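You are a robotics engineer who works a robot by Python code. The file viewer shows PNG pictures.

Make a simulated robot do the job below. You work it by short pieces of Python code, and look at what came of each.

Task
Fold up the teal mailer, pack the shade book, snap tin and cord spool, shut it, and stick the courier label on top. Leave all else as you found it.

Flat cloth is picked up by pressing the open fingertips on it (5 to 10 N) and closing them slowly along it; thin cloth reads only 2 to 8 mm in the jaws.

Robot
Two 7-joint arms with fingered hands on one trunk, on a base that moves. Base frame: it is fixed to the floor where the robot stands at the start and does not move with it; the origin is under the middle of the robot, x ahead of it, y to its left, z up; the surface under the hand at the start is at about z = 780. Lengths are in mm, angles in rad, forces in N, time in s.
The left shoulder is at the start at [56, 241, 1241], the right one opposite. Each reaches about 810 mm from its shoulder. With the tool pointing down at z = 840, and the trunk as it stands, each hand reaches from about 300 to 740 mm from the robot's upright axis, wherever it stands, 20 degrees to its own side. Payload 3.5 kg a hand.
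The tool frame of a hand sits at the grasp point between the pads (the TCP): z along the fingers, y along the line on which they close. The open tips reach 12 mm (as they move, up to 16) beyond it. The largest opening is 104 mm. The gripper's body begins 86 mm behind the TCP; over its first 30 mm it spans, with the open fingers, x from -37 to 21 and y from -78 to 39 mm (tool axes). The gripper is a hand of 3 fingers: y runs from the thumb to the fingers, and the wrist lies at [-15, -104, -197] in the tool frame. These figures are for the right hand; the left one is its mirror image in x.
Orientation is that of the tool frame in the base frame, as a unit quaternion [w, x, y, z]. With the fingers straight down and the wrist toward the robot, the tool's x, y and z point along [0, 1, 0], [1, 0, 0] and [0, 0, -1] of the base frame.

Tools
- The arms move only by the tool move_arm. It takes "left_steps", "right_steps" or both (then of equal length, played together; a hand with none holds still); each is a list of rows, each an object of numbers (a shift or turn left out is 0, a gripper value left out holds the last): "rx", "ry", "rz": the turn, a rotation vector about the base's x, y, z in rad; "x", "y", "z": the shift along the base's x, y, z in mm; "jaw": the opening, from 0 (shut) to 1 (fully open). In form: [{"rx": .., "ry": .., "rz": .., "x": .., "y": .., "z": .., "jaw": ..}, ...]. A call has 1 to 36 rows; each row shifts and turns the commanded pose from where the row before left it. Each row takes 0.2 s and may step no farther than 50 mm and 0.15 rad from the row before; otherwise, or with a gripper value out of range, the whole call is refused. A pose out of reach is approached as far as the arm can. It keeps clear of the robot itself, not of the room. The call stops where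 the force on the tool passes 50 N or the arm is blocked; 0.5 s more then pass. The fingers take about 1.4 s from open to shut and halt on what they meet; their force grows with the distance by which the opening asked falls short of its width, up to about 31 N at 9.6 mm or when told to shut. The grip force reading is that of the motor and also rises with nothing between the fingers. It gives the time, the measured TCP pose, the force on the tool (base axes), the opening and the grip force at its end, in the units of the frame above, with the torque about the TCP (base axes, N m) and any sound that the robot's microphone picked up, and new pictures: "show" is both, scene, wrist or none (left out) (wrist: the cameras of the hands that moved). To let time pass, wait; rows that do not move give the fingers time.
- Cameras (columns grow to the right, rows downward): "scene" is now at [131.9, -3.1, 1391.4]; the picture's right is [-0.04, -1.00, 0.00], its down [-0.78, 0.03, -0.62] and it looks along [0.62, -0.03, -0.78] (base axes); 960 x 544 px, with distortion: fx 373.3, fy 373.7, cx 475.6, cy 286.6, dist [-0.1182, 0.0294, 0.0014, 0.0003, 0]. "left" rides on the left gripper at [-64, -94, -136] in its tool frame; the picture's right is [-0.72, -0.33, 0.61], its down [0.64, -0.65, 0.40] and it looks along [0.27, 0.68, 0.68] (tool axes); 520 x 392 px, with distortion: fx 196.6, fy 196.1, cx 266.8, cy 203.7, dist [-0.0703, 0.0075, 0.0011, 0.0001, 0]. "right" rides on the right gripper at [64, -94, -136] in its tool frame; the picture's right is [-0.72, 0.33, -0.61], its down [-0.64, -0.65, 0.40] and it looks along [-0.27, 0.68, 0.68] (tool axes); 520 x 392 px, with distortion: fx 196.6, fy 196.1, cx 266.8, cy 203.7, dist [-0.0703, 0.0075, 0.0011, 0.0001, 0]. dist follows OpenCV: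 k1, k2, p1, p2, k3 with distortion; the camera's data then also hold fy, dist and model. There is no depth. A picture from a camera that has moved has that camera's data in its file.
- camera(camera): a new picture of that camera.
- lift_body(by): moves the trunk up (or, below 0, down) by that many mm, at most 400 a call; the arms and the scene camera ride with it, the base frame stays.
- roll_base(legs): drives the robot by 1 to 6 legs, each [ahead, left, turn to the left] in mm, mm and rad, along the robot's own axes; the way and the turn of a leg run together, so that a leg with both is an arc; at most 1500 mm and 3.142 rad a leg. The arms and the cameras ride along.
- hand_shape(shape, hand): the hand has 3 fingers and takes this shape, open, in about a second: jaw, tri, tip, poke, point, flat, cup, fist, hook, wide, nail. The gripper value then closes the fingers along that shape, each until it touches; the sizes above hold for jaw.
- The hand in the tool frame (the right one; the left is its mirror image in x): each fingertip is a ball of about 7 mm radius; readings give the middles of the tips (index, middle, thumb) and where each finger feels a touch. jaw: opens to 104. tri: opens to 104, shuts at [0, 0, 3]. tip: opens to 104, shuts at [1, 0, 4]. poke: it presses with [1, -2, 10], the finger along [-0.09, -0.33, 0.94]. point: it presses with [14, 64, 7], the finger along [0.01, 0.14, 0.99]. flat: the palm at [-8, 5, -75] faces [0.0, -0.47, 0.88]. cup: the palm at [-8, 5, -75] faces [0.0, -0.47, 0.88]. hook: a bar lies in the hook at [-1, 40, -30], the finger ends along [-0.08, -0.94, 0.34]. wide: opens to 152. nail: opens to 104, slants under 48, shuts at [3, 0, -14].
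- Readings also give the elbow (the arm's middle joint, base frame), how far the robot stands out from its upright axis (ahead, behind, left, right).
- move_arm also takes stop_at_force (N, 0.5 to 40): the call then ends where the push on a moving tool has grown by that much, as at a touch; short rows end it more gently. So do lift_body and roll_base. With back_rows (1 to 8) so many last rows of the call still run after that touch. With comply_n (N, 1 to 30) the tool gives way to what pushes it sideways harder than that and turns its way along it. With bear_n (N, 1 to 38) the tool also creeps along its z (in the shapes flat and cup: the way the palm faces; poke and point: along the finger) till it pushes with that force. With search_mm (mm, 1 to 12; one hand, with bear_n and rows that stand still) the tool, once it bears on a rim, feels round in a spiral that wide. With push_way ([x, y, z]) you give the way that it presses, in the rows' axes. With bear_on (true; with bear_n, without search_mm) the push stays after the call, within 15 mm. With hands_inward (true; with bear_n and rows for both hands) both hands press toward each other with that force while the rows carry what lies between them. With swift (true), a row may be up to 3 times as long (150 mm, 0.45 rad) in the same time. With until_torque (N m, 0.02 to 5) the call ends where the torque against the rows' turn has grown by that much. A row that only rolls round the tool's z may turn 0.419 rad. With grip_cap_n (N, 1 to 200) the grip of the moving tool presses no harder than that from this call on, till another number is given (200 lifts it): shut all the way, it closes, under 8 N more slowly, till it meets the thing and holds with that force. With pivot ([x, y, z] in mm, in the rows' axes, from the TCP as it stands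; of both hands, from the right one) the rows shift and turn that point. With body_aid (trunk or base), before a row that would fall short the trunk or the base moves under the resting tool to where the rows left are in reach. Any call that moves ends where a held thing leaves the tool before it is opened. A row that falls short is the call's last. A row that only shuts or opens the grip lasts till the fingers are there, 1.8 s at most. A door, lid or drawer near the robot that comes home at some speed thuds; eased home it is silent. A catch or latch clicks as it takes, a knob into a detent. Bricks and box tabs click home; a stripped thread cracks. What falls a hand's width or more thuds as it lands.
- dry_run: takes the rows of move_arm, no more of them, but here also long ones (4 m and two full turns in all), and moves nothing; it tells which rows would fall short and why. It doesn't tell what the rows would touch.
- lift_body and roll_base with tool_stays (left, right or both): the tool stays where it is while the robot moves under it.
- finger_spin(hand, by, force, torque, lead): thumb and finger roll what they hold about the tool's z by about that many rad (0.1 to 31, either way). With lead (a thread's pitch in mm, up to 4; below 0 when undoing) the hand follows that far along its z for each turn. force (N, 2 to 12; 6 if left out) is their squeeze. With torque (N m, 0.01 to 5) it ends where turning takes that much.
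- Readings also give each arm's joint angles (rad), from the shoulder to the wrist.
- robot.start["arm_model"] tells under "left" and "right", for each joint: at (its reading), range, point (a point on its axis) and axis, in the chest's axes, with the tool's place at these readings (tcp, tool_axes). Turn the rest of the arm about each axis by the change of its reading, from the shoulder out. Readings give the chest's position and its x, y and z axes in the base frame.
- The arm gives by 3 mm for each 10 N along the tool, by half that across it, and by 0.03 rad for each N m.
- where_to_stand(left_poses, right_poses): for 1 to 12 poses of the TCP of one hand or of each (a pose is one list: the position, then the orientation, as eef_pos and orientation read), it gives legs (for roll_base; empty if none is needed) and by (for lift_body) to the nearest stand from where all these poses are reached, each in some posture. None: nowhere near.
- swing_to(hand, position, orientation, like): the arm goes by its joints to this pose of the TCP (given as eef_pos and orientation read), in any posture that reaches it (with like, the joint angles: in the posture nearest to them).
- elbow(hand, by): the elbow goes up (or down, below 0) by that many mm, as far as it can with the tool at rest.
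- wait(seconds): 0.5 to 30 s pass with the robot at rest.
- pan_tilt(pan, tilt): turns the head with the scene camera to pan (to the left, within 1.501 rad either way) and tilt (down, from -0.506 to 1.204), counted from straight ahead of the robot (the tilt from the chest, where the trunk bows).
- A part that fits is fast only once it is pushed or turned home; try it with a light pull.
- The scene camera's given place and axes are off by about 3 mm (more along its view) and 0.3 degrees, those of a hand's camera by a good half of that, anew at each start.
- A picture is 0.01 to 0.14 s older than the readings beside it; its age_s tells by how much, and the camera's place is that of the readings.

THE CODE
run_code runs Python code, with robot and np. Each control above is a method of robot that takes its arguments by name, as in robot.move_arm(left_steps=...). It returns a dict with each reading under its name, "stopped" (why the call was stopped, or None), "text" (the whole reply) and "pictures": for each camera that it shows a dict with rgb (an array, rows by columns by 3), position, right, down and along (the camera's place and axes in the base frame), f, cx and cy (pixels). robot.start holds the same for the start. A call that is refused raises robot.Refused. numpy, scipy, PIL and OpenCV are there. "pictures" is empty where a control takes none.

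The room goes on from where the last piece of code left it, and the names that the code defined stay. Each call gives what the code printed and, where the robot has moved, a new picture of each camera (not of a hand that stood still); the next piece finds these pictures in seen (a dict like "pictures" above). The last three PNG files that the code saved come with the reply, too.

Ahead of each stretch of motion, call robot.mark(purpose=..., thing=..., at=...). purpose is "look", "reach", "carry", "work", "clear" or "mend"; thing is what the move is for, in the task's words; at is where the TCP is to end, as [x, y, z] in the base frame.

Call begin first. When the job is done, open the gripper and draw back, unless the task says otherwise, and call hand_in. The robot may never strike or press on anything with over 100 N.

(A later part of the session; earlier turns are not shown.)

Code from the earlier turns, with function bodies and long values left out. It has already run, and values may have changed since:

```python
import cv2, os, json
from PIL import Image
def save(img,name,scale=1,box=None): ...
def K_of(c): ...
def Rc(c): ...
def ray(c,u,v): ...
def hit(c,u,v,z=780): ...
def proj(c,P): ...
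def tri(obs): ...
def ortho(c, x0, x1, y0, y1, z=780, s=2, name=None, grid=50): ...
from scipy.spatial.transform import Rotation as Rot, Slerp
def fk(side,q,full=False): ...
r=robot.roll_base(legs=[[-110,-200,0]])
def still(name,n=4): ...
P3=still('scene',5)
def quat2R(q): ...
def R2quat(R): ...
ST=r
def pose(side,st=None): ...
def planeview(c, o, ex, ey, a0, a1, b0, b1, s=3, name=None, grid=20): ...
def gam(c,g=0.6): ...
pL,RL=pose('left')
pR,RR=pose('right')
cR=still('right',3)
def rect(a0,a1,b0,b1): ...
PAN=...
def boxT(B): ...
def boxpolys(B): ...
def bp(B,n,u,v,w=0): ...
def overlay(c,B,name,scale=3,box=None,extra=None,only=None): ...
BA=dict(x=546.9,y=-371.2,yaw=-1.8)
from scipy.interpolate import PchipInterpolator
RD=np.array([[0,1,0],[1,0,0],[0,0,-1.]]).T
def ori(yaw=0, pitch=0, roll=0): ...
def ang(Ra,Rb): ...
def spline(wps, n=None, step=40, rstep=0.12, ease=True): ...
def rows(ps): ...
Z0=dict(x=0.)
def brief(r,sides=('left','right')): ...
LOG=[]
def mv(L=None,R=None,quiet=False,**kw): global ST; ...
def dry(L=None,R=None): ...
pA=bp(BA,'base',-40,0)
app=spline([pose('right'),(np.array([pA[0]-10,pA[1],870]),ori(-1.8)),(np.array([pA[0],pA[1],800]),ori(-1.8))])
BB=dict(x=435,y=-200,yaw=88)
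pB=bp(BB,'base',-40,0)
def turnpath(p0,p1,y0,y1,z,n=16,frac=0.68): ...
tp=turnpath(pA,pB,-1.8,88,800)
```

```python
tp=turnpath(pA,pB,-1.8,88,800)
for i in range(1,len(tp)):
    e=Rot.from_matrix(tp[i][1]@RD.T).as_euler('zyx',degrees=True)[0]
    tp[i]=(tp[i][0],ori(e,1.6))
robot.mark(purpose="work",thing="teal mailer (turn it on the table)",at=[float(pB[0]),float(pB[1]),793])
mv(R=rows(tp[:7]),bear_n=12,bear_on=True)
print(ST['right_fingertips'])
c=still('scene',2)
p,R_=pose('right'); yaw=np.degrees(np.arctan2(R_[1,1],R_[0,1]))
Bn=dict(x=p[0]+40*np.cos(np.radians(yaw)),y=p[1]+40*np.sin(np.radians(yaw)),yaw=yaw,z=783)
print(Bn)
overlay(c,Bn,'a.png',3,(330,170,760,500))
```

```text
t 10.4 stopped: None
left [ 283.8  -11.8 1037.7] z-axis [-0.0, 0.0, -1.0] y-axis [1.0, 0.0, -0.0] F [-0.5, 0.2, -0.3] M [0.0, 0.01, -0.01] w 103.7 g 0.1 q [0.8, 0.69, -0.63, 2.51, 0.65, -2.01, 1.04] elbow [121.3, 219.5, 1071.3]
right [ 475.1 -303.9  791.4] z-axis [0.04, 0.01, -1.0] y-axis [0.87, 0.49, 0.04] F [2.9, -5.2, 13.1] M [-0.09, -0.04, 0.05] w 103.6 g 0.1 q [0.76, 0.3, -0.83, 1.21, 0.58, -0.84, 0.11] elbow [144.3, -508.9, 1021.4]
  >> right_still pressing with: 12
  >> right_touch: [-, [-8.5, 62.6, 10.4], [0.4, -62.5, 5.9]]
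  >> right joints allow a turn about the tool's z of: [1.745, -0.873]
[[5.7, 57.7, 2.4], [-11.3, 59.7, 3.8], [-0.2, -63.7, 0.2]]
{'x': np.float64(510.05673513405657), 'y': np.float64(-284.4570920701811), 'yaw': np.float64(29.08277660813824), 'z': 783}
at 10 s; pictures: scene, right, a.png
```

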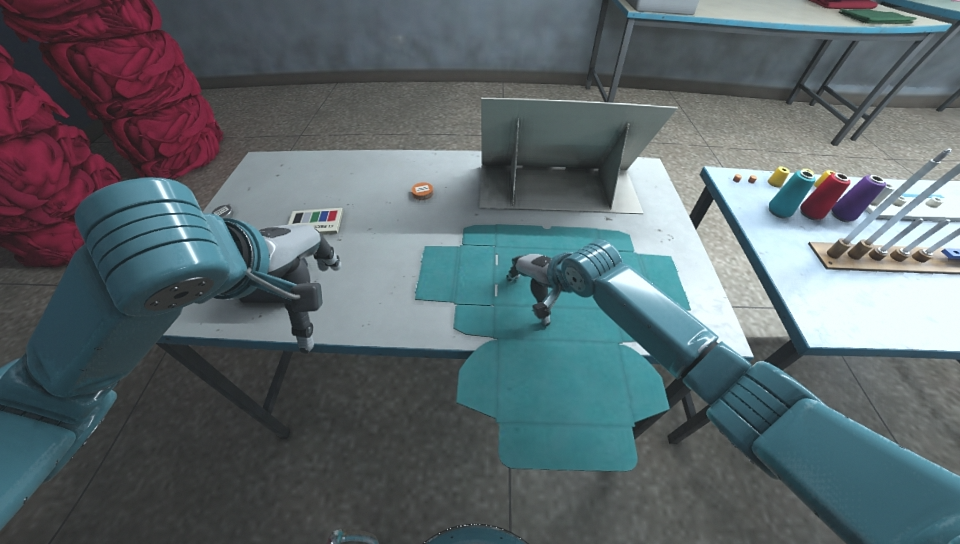

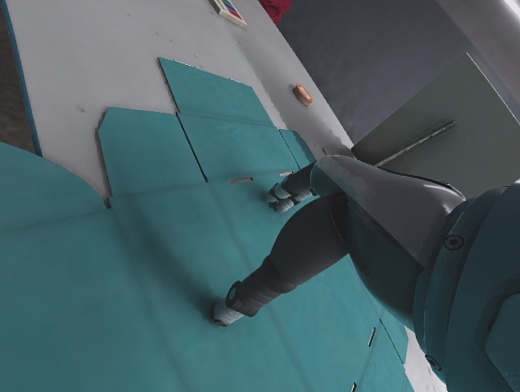

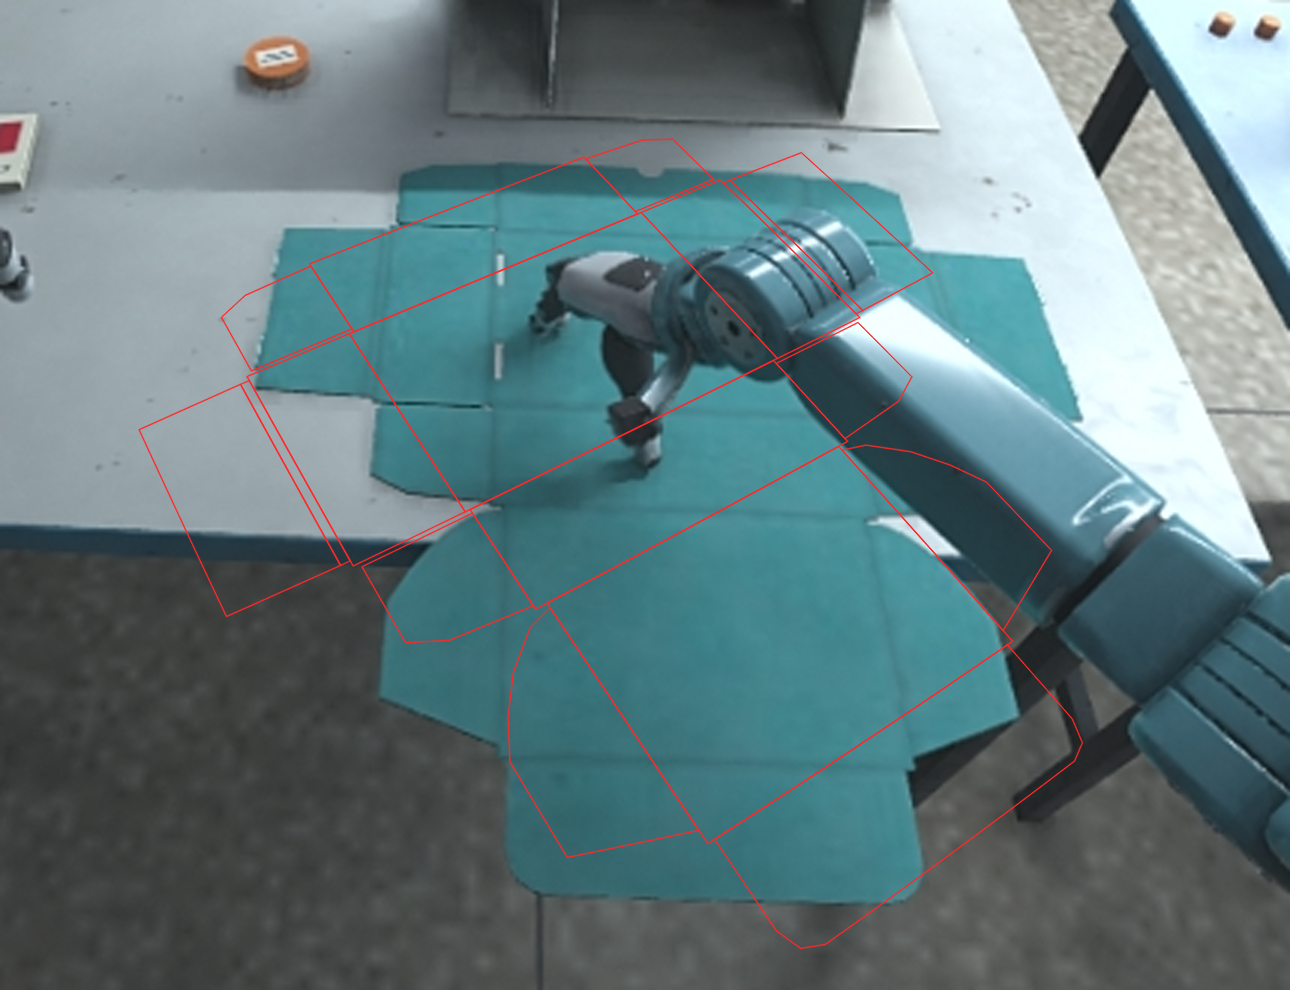

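```python
from scipy.optimize import least_squares
from scipy.ndimage import map_coordinates, gaussian_filter
def tealness(c):
    f=c['rgb'].astype(float); s=f.sum(2)+30
    return gaussian_filter((f[...,1]-f[...,0])/s*3-1.5*np.clip((f[...,2]-f[...,1])/s*3,0,1),0.6)
def edgepts(names,sp=10):
    out=[]
    for n in names:
        poly=np.array(PAN[n][3],float)
        for i in range(len(poly)):
            a,b=poly[i],poly[(i+1)%len(poly)]; L=np.linalg.norm(b-a)
            if L<12: continue
            nrm=np.array([b[1]-a[1],a[0]-b[0]])/L
            if nrm@((a+b)/2-poly.mean(0))<0: nrm=-nrm
            for t in np.arange(5,L-4,sp):
                p=a+(b-a)*t/L; q=p+nrm*7
                if any(cv2.pointPolygonTest(np.array(PAN[m][3],np.float32),(float(q[0]),float(q[1])),False)>=0 for m in PAN if m!=n): continue
                out.append((n,p,nrm))
    return out
def fitedges(c,B,keys,names=None,rng=(8,4,2.5,2),verbose=True):
    B=dict(B); E=edgepts(names or list(PAN)); Tn=tealness(c)
    def pts(B,off=0):
        o=boxT(B); return np.array([o[n][0]@np.array([*(p+nr*off),0.])+o[n][1] for n,p,nr in E])
    for R_ in rng:
        uv=proj(c,pts(B)); uo=proj(c,pts(B,3))-uv
        o=boxT(B); tg=proj(c,np.array([o[n][0]@np.array([*(p+np.array([-nr[1],nr[0]])*3),0.])+o[n][1] for n,p,nr in E]))-uv
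        nn=np.c_[-tg[:,1],tg[:,0]]; nn/=np.linalg.norm(nn,axis=1)[:,None]; nn*=np.sign((nn*uo).sum(1))[:,None]
        ds=np.arange(-R_,R_+.01,.25); Q=uv[:,None]+ds[None,:,None]*nn[:,None]
        f=lambda d: map_coordinates(Tn,[(Q+d*nn[:,None])[...,1],(Q+d*nn[:,None])[...,0]],order=1,mode='nearest')
        g=f(-1)-f(1); k=g.argmax(1); ok=(g.max(1)>0.2)&(k>0)&(k<len(ds)-1); tgt=uv+ds[k][:,None]*nn
        def res(x):
            b=dict(B); b.update(zip(keys,x)); return ((proj(c,pts(b))-tgt)*nn).sum(1)[ok]
        s=least_squares(res,[B.get(k_,0) for k_ in keys],loss='cauchy',f_scale=0.6); B.update(zip(keys,map(float,s.x)))
    if verbose: print('fit',{k:round(B[k],1) for k in keys},'n',ok.sum(),'of',len(E),'med',round(float(np.median(np.abs(s.fun))),2))
    return B
def fitpts(obs,B,keys):
    # obs: (cam,panel,u,v,px,py)
    def res(x):
        b=dict(B); b.update(zip(keys,x)); return np.concatenate([proj(c,bp(b,n,u,v))[0]-[px,py] for c,n,u,v,px,py in obs])
    s=least_squares(res,[B.get(k,0) for k in keys]); b=dict(B); b.update(zip(keys,map(float,s.x)))
    print('fit',{k:round(b[k],1) for k in keys},'res',np.round(s.fun,1)); return b
B0=fitedges(P3,dict(BA,z=783),['x','y','yaw'])
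B1=fitedges(c,dict(x=537,y=-361,yaw=-1.8,z=783),['x','y','yaw'])
overlay(c,B1,'a.png',3,(330,170,760,500))
print('rack plate',hit(c,479.7,208,781),hit(c,643,213.3,781))
```

```text
fit {'x': 545.1, 'y': -370.0, 'yaw': -1.9} n 157 of 204 med 0.28
fit {'x': 535.6, 'y': -360.4, 'yaw': -2.4} n 129 of 204 med 0.26
rack plate [ 759.9 -207.2  781. ] [ 747.5 -625.2  781. ]
at 10 s; pictures: a.png
```

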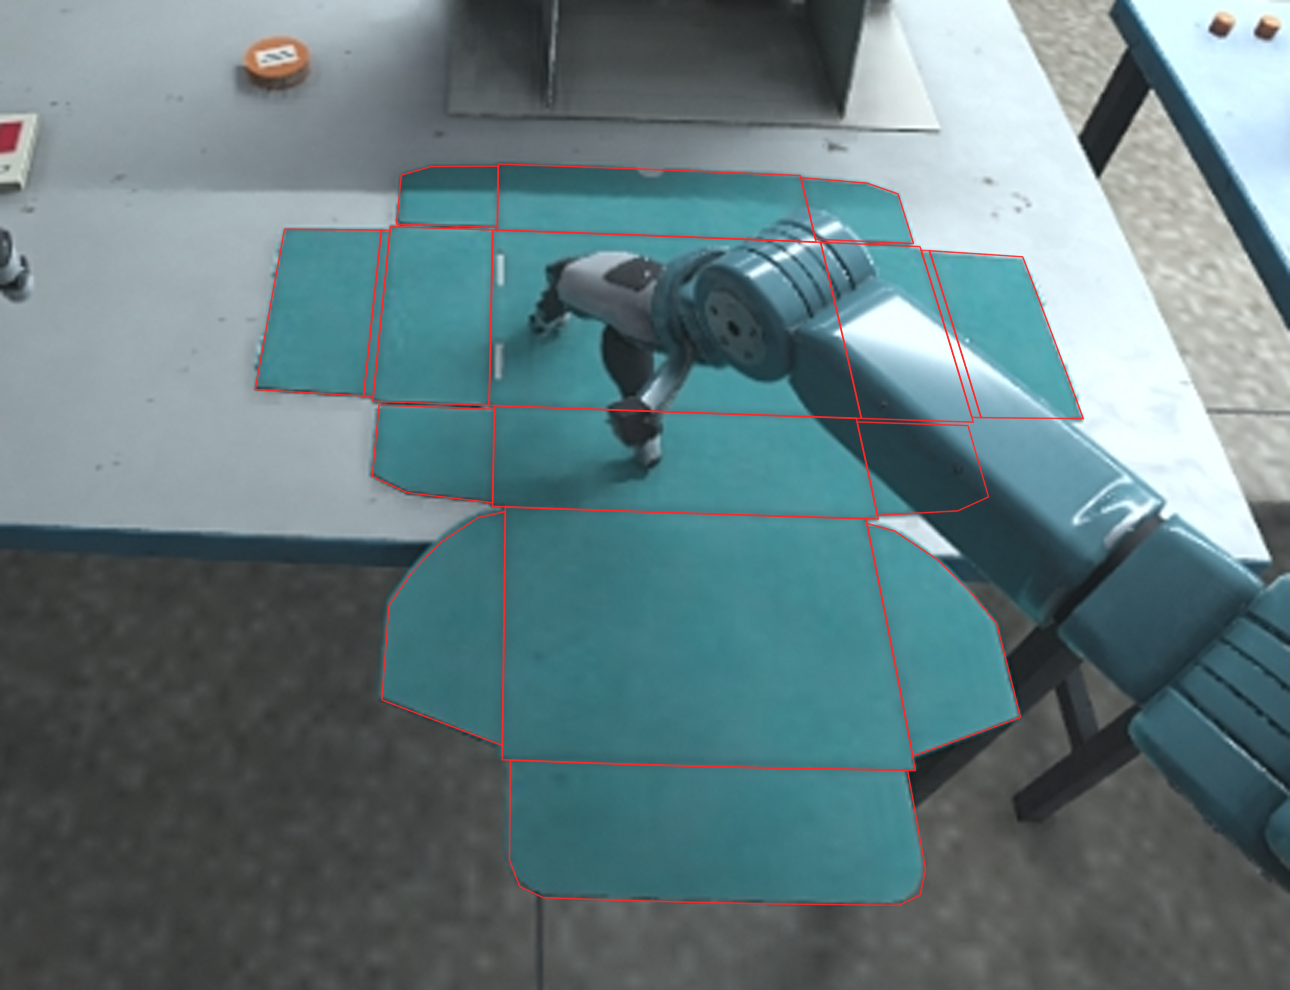

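```python
def Rz(a): return Rot.from_euler('z',a,degrees=True).as_matrix()
def at(ptool,pw,R_): # TCP pose that puts tool point ptool on world point pw
    return (np.array(pw,float)-R_@np.array(ptool,float),R_)
Ppiv=bp(B1,'base',-72,-43); print('pivot',Ppiv)
THR=np.array([0,-58.6,2.2])
p,R_=pose('right')
robot.mark(purpose="mend",thing="teal mailer (new hold: thumb as pivot)",at=[float(Ppiv[0]),float(Ppiv[1]+58),800])
w=spline([(p,R_),(p+[0,0,14],R_),(np.array([Ppiv[0]+2,Ppiv[1]+58+130,825]),ori(80,4))])
mv(R=rows(w),quiet=True)
ST=robot.roll_base(legs=[[0,-130,0]]); brief(ST); print(ST['robot x, y, heading'])
c=still('scene',2)
B1b=fitedges(c,B1,['x','y','yaw'])
```

```text
pivot [ 461.9 -400.4  783. ]
t 14.4 stopped: None
left [ 284.8 -141.9 1038.5] z-axis [0.0, 0.0, -1.0] y-axis [1.0, 0.0, 0.0] F [-0.9, 0.4, -0.2] M [0.0, 0.01, 0.01] w 103.7 g 0.1 q [0.8, 0.69, -0.63, 2.51, 0.65, -2.01, 1.04] elbow [119.3, 88.4, 1069.8]
right [ 459.3 -341.   818.2] z-axis [0.01, 0.06, -1.0] y-axis [0.17, 0.98, 0.06] F [-0.5, 0.3, 0.4] M [0.0, 0.0, -0.03] w 103.4 g 0.0 q [1.05, 0.03, -0.87, 0.62, 1.36, -1.05, -1.19] elbow [204.7, -554.3, 1081.5]
[-110.4, -332.4, 0.005]
fit {'x': 534.5, 'y': -360.2, 'yaw': -2.8} n 104 of 204 med 0.29
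at 14 s; pictures: scene, right, left
```

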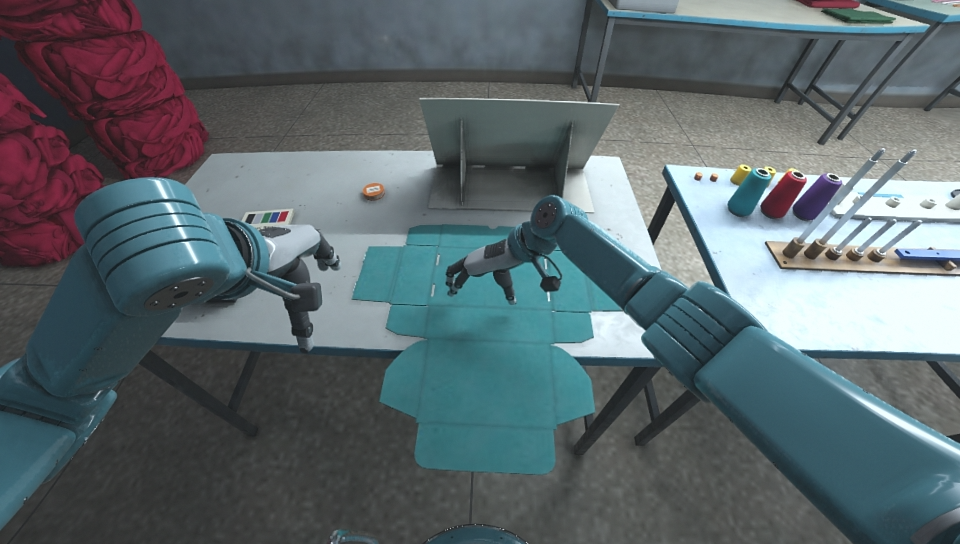

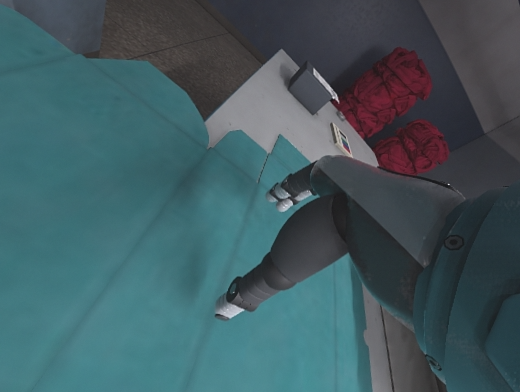

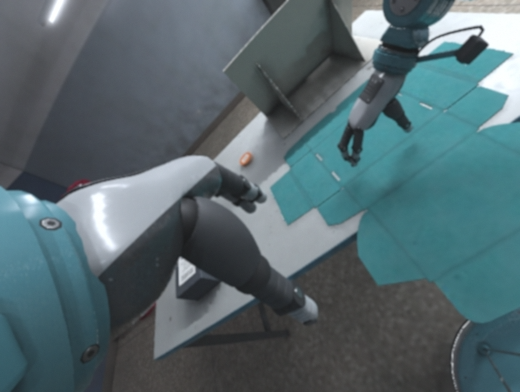

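```python
pR,RR=pose('right')
c=still('scene',4)
planeview(gam(c),pR,RR[:,1],RR[:,2],-180,120,-260,40,4,'a.png')
B1=B1b
Ppiv=bp(B1,'base',-72,-43)
# right: thumb over the pivot
Rp=ori(80,4)
rgoal=at(THR,[Ppiv[0],Ppiv[1],784.2+7+4],Rp)
wr=[pose('right'),rgoal]
# left: thumb as a peg at the dust flap's edge
peg0=bp(B1,'dustP',-213,188); peg0[2]=772
def pegpose(th,yaw,rad=0):
    q=Ppiv+Rz(th)@(peg0-Ppiv); q[2]=772
    return at(THR,q,ori(yaw,17))
l0=pegpose(0,-25)
wl=[pose('left'),(l0[0]+[-3,6,70],l0[1]),l0]
sl=spline(wl); sr=spline(wr,n=len(sl)-1)
n=16; arc=[]
for i in range(n+1):
    t=i/n; e=0.5*t+0.5*t*t*(3-2*t); arc.append(pegpose(91.5*e,-25-35*e))
print(l0[0],arc[-1][0],len(sl))
dry(L=rows(sl)+rows(arc),R=rows(sr))
```

```text
[ 381.2 -185.4  791.2] [ 254.1 -583.3  791.2] 10
DRY: every row is in reach
left fingertips at the last pose, as now bent (base frame): [[277.0, -634.0, 805.0], [292.0, -627.0, 804.0], [226.0, -534.0, 772.0]]
right fingertips at the last pose, as now bent (base frame): [[475.0, -284.0, 802.0], [492.0, -286.0, 801.0], [461.0, -400.0, 796.0]]
at 14 s; pictures: scene, a.png
```

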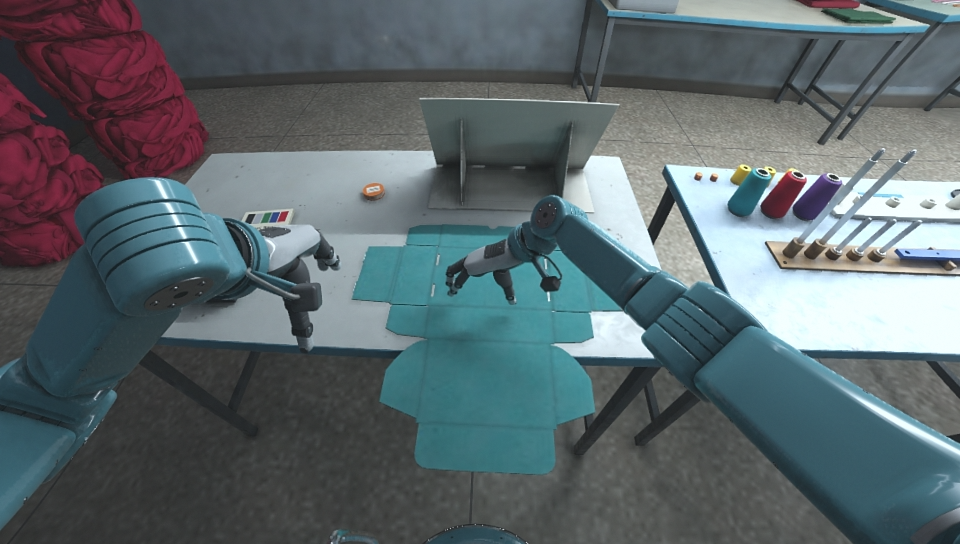

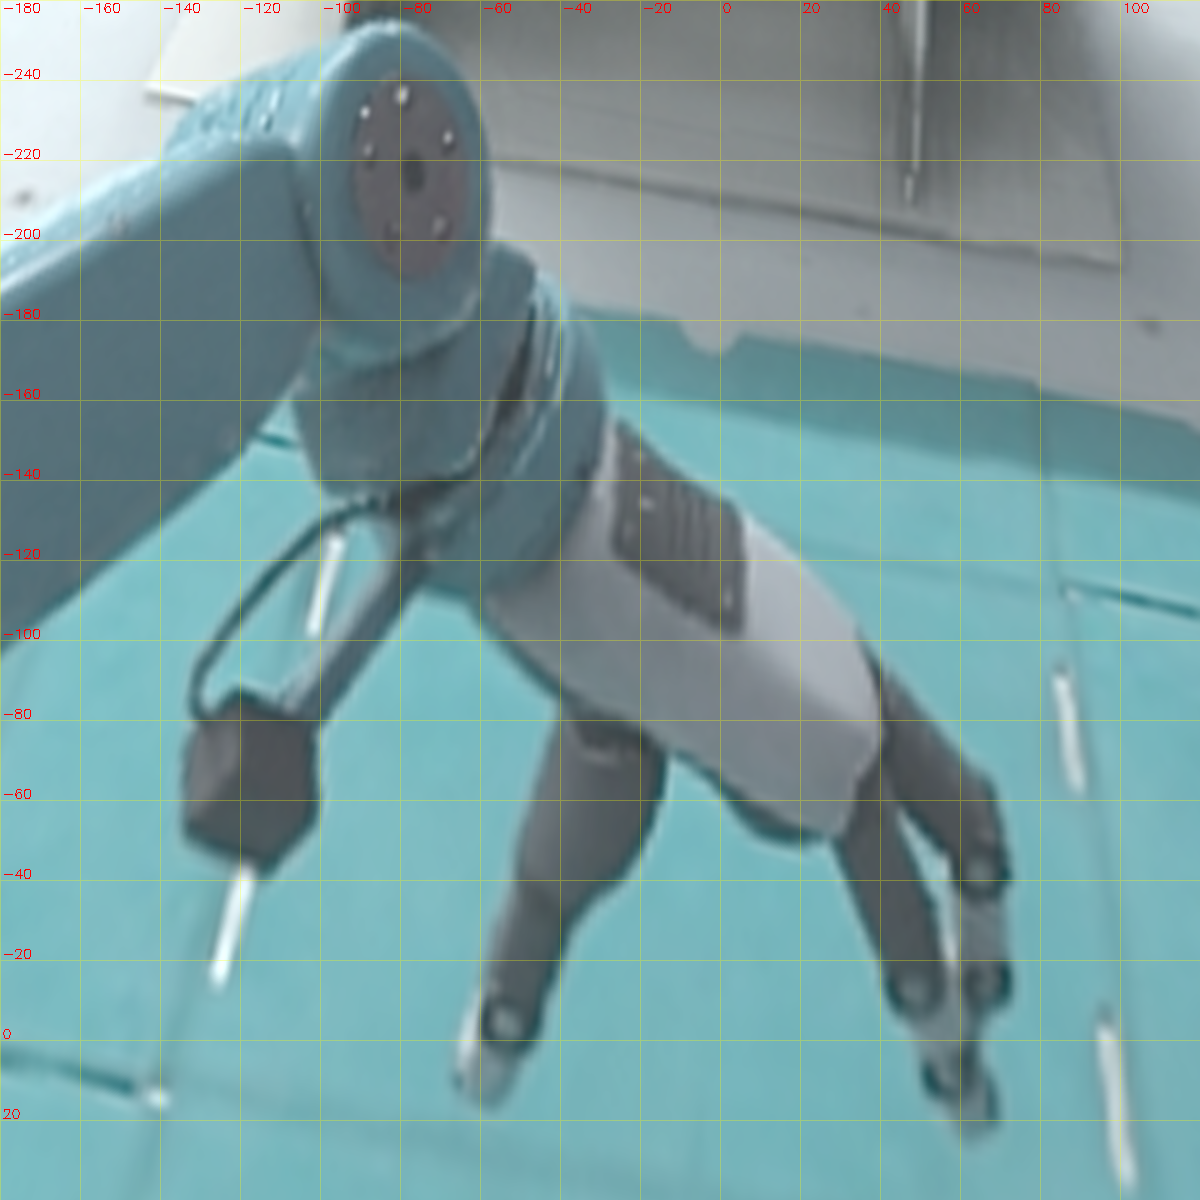

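```python
robot.mark(purpose="reach",thing="teal mailer",at=[float(v) for v in l0[0]])
mv(L=rows(sl),R=rows(sr),quiet=True)
mv(R=[Z0]*3,bear_n=5,bear_on=True)
print(ST['right_fingertips'],ST['left_fingertips'])
p,R_=pose('right'); print('thumb',p+R_@np.array(ST['right_fingertips'][2]))
p,R_=pose('left'); print('peg',p+R_@np.array(ST['left_fingertips'][2]),peg0)
c=still('scene',2); overlay(c,B1,'a.png',3,(300,170,700,500))
```

```text
t 17.3 stopped: None
left [ 380.8 -186.5  792.2] z-axis [0.26, -0.12, -0.96] y-axis [0.87, -0.4, 0.29] F [-0.9, 0.5, -0.1] M [-0.03, 0.01, 0.01] w 103.7 g 0.1 q [0.4, 0.66, -0.88, 1.75, 0.13, -0.6, 0.65] elbow [41.4, 78.5, 1005.5]
right [ 468.2 -343.9  800.7] z-axis [0.01, 0.06, -1.0] y-axis [0.17, 0.98, 0.06] F [0.3, 0.3, 0.2] M [-0.02, -0.03, -0.02] w 103.4 g 0.1 q [1.17, -0.14, -0.8, 0.13, 1.47, -0.99, -1.52] elbow [216.9, -509.2, 1116.3]
  >> right_still pressing with: 5
  >> right hand out of reach, approached as far as the arm can: row 1 (row 1: the arm is stretched; short by 0.0 mm and 0.0 rad)
  >> right joints allow a turn about the tool's z of: [0.0, 0.0]
[[5.7, 57.7, 2.4], [-11.6, 59.6, 4.4], [0.3, -58.8, 2.2]] [[-6.4, 58.1, 3.2], [10.7, 59.1, 3.3], [0.0, -58.8, 2.4]]
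thumb [ 457.8 -401.5  794.7]
peg [ 330.4 -163.1  772.7] [ 331. -162.  772.]
at 17 s; pictures: scene, right, left, a.png
```

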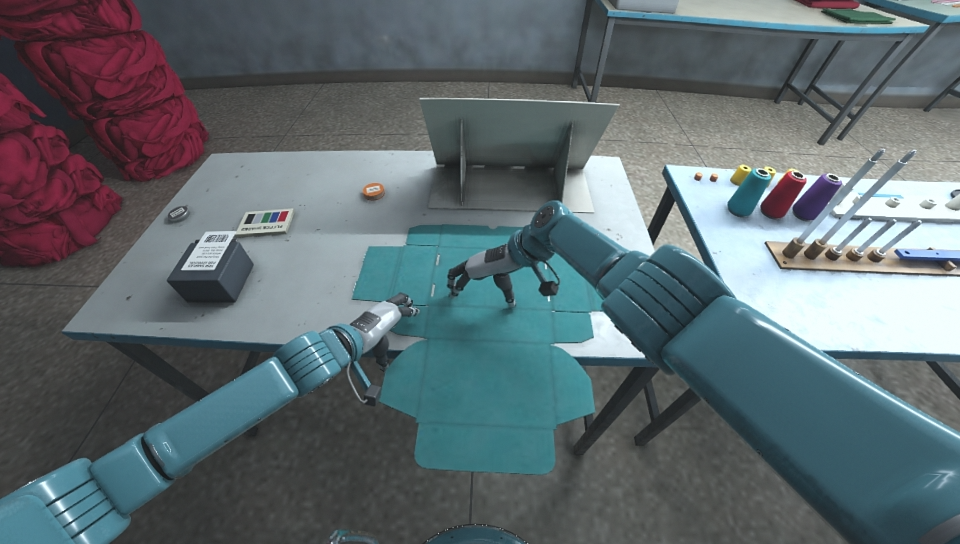

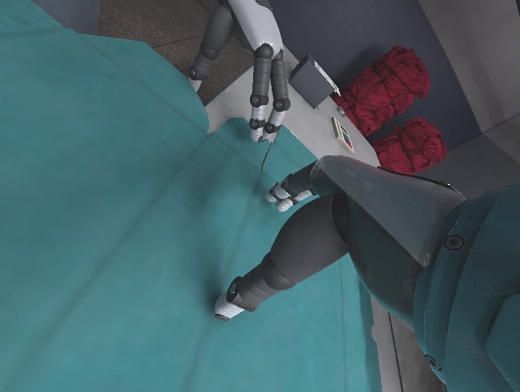

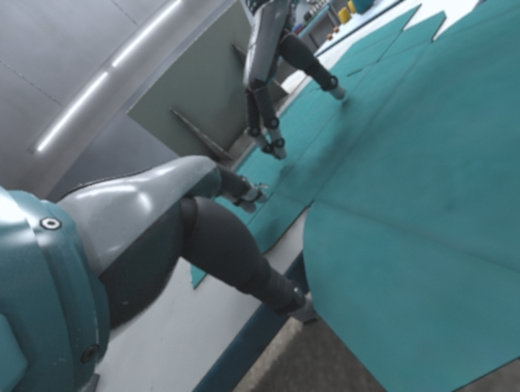

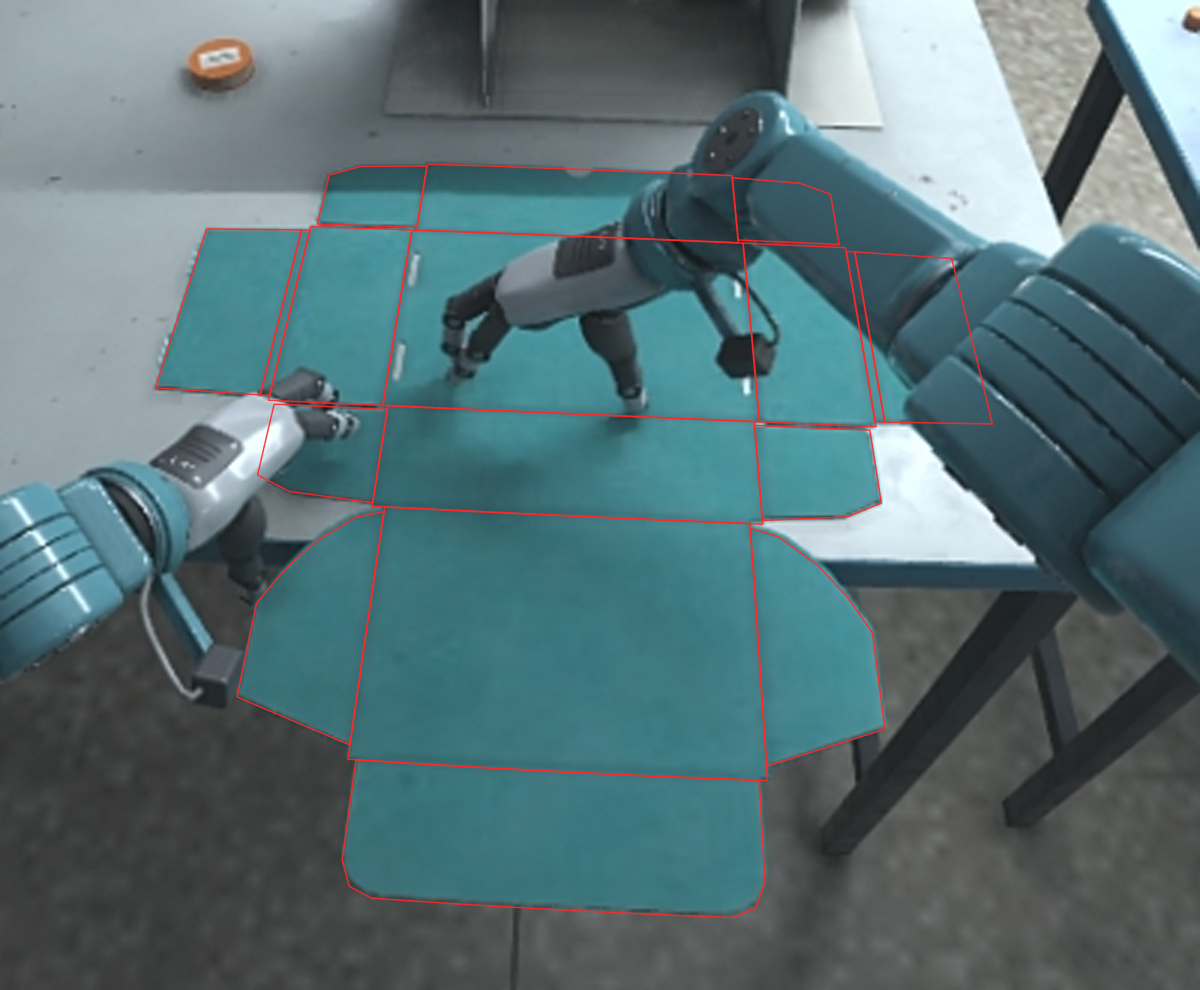

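```python
robot.mark(purpose="reach",thing="teal mailer",at=[468,-344,796])
ST=robot.lift_body(by=-100,tool_stays='both'); brief(ST)
print(ST['chest position'],ST['chest axes'],ST['stands out'])
mv(R=[Z0]*3,bear_n=5,bear_on=True)
p,R_=pose('right'); print('thumb',p+R_@np.array(ST['right_fingertips'][2]))
p,R_=pose('left'); print('peg',p+R_@np.array(ST['left_fingertips'][2]),peg0)
```

```text
t 19.9 stopped: None
left [ 380.9 -186.2  792.1] z-axis [0.27, -0.12, -0.96] y-axis [0.87, -0.4, 0.3] F [-0.1, 0.5, 0.1] M [0.03, 0.0, 0.04] w 103.7 g 0.2 q [0.52, 0.8, -0.82, 2.13, 0.24, -0.9, 0.69] elbow [69.6, 113.2, 934.8]
right [ 469.  -342.9  798.7] z-axis [0.01, 0.06, -1.0] y-axis [0.17, 0.98, 0.06] F [0.0, -0.4, -0.5] M [-0.01, 0.04, 0.01] w 103.4 g 0.1 q [1.13, 0.22, -0.93, 1.12, 1.32, -1.15, -0.82] elbow [229.6, -615.2, 979.1]
  >> right_still pressing with: 5
[-43.2, -330.5, 1145.2] [[0.9835, 0.003, -0.181], [-0.003, 1.0, 0.0], [0.181, 0.0006, 0.9835]] [629.0, 240.0, 516.0, 363.0]
t 20.7 stopped: None
left [ 380.5 -186.2  792. ] z-axis [0.27, -0.12, -0.96] y-axis [0.87, -0.4, 0.3] F [0.7, -0.5, -0.1] M [0.0, 0.0, -0.01] w 103.7 g 0.1 q [0.52, 0.8, -0.82, 2.13, 0.24, -0.9, 0.69] elbow [69.6, 113.2, 934.8]
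right [ 471.1 -341.2  795.1] z-axis [0.01, 0.06, -1.0] y-axis [0.17, 0.98, 0.06] F [-0.1, 0.1, 3.7] M [-0.2, 0.04, 0.0] w 103.4 g 0.1 q [1.13, 0.22, -0.93, 1.1, 1.32, -1.14, -0.83] elbow [231.2, -611.1, 979.8]
  >> left_mean force: [0.04, 0.04, -0.09]
  >> right_mean force: [0.12, 0.43, 1.68]
  >> right_still pressing with: 5
  >> right_touch: [-, -, [0.1, -59.7, 8.2]]
  >> right joints allow a turn about the tool's z of: [2.793, -0.524]
thumb [ 461.6 -399.4  789.4]
peg [ 330.2 -162.8  772.4] [ 331. -162.  772.]
at 21 s; pictures: scene, right
```

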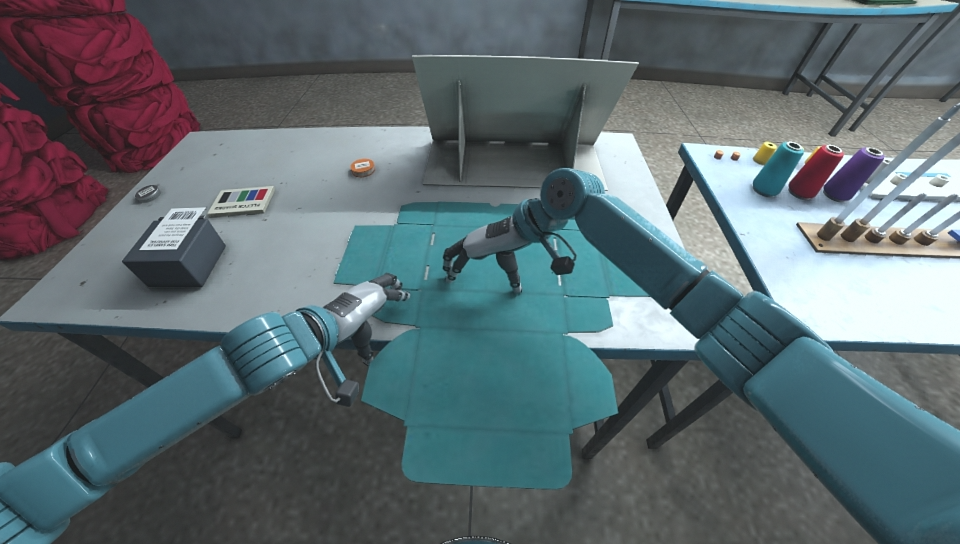

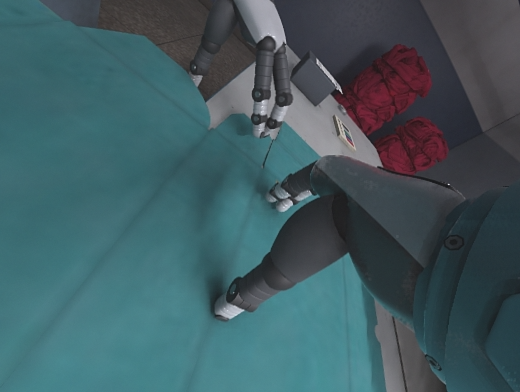

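```python
n=16; arc=[]
for i in range(n+1):
    t=i/n; e=0.5*t+0.5*t*t*(3-2*t); arc.append(pegpose(92*e,-25-30*e))
dry(L=rows(arc))
robot.mark(purpose="work",thing="teal mailer (turn it about the pinned point)",at=[float(v) for v in arc[-1][0]])
mv(L=rows(arc[:8]))
def rotB(B,P,th):
    b=dict(B); q=P+Rz(th)@(np.array([B['x'],B['y'],P[2]])-P); b['x'],b['y']=q[0],q[1]; b['yaw']=B['yaw']+th; return b
c=still('scene',2); t=7/16; e=0.5*t+0.5*t*t*(3-2*t)
Bn=fitedges(c,rotB(B1,Ppiv,92*e-1),['x','y','yaw']); print(rotB(B1,Ppiv,92*e-1))
overlay(c,Bn,'a.png',3,(280,150,720,520))
```

```text
DRY: every row is in reach
left fingertips at the last pose, as now bent (base frame): [[286.0, -632.0, 806.0], [301.0, -623.0, 805.0], [227.0, -536.0, 773.0]]
t 22.7 stopped: None
left [ 254.6 -327.6  791. ] z-axis [0.24, -0.17, -0.96] y-axis [0.76, -0.58, 0.29] F [-0.1, 1.5, 0.2] M [0.03, -0.06, -0.05] w 98.4 g 0.1 q [0.39, 0.5, -1.08, 2.33, -0.09, -1.16, 0.62] elbow [45.4, 31.2, 868.4]
right [ 471.1 -341.7  795.3] z-axis [0.01, 0.05, -1.0] y-axis [0.18, 0.98, 0.05] F [-0.4, -0.9, 4.7] M [-0.25, 0.1, 0.0] w 93.7 g 0.1 q [1.13, 0.22, -0.94, 1.12, 1.31, -1.15, -0.81] elbow [231.0, -613.8, 980.2]
  >> left_touch: [-, -, [-6.3, -52.4, -6.2]]
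  >> right_still pressing with: 5
  >> right_touch: [-, -, [3.7, -62.5, 7.7]]
  >> left joints allow a turn about the tool's z of: [4.712, -0.349]
fit {'x': 493.2, 'y': -325.7, 'yaw': 33.5} n 104 of 204 med 0.26
{'x': np.float64(494.7904888554207), 'y': np.float64(-323.05079076072775), 'yaw': 35.03032651520627, 'z': 783}
at 23 s; pictures: scene, right, left, a.png
```

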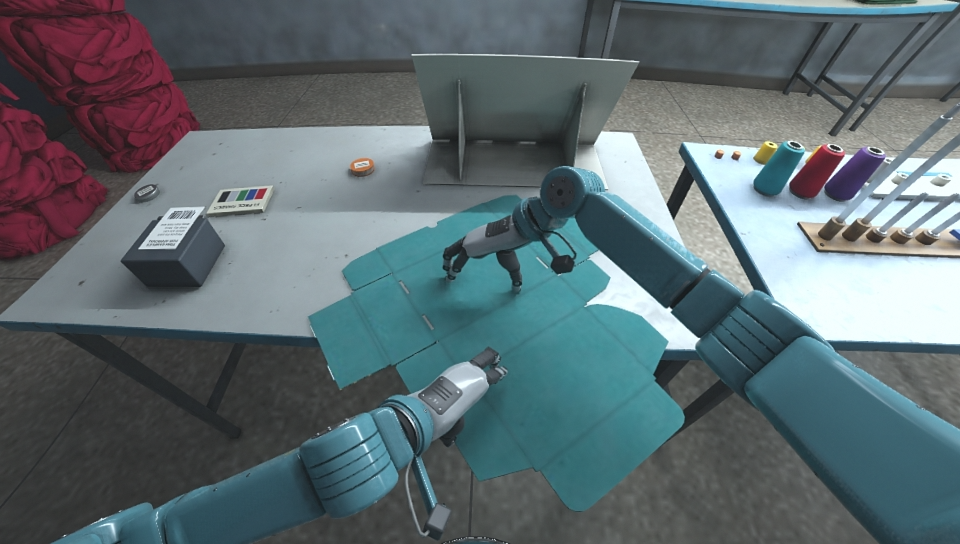

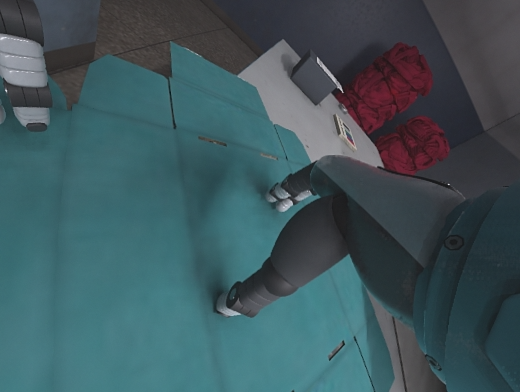

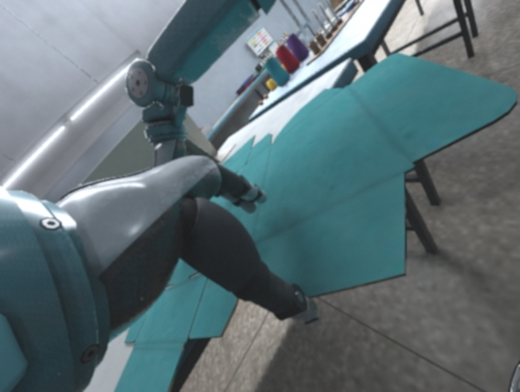

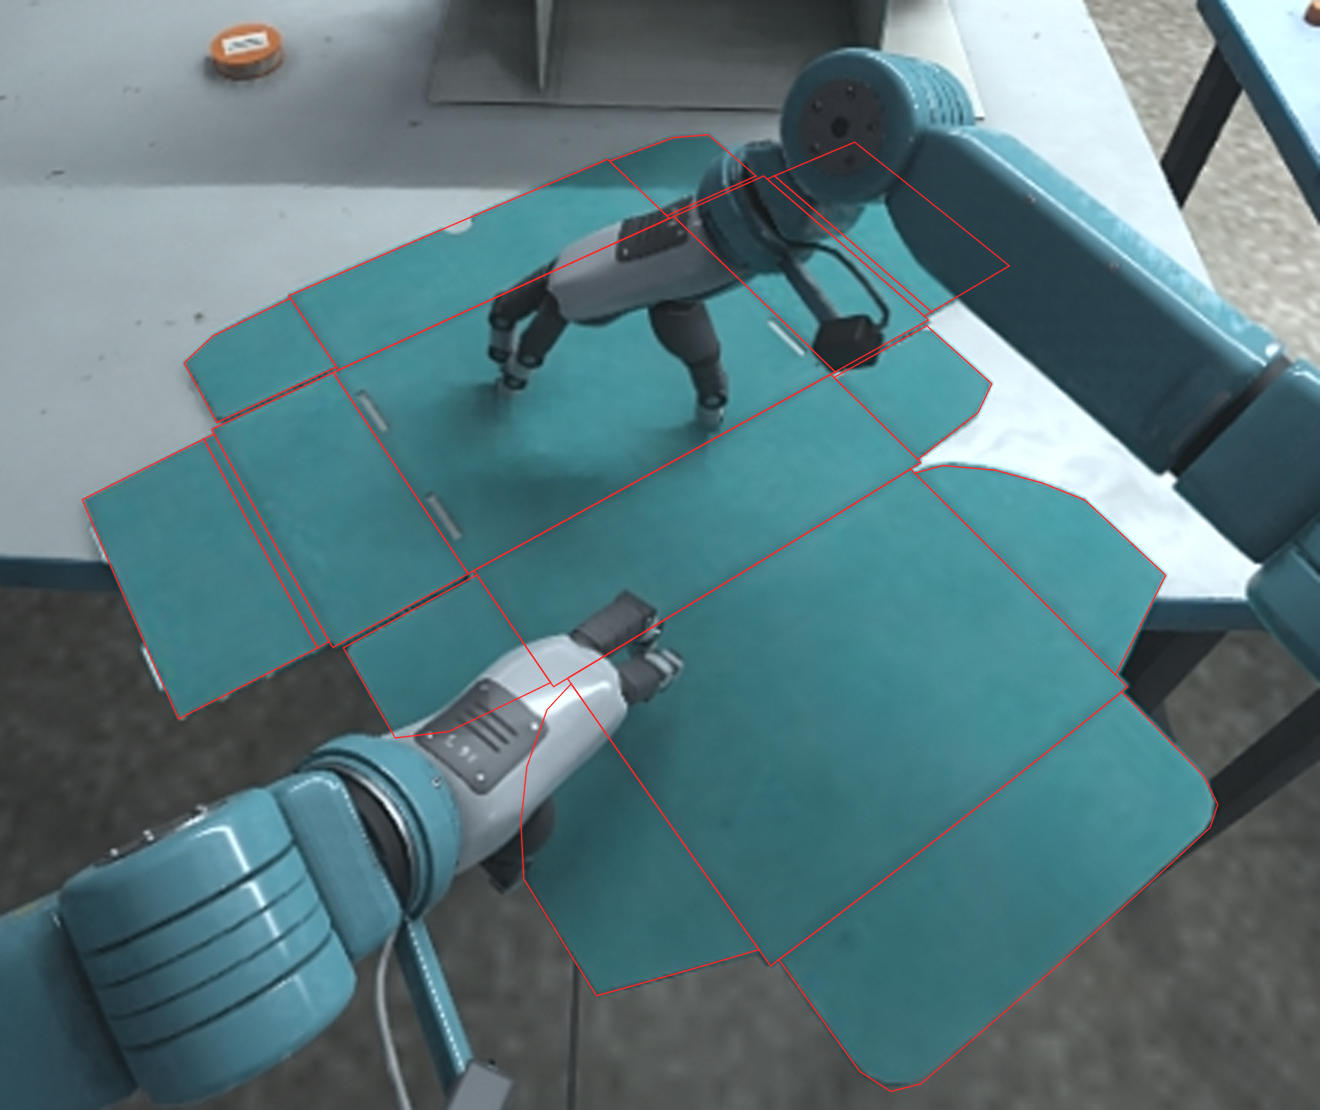

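```python
arc2=[arc[7]]
e0=e
for i in range(1,10):
    t=i/9; ee=e0+(1-e0)*(0.6*t+0.4*t*t*(3-2*t)); arc2.append(pegpose(92*ee+1.2*t,-25-30*ee))
mv(L=rows(arc2))
c=still('scene',3)
BB=fitedges(c,rotB(B1,Ppiv,90.7),['x','y','yaw'])
overlay(c,BB,'a.png',3,(330,150,790,520))
```

```text
t 26.4 stopped: None
left [ 234.5 -395.4  792.6] z-axis [0.22, -0.2, -0.96] y-axis [0.71, -0.64, 0.3] F [-0.2, 1.0, -0.1] M [0.0, 0.01, 0.01] w 92.6 g 0.1 q [0.41, 0.29, -1.17, 2.23, -0.15, -1.22, 0.56] elbow [53.2, -29.4, 851.6]
right [ 469.  -341.9  794.1] z-axis [0.01, 0.05, -1.0] y-axis [0.18, 0.98, 0.05] F [-1.0, 0.1, 4.7] M [-0.34, 0.08, -0.03] w 94.7 g 0.0 q [1.13, 0.22, -0.93, 1.12, 1.31, -1.15, -0.82] elbow [231.0, -613.8, 980.2]
  >> left_touch: [-, -, [-4.6, -49.6, -5.5]]
  >> left hand out of reach, approached as far as the arm can: row 3 (row 3: the arm would meet the robot's body; short by 12.0 mm and 0.017 rad)
  >> right_still pressing with: 5
  >> right_touch: [-, -, [4.4, -63.0, 8.2]]
  >> left joints allow a turn about the tool's z of: [4.538, 0.0]
fit {'x': 425.0, 'y': -324.3, 'yaw': 87.6} n 4 of 204 med 0.13
at 27 s; pictures: scene, left, a.png
```

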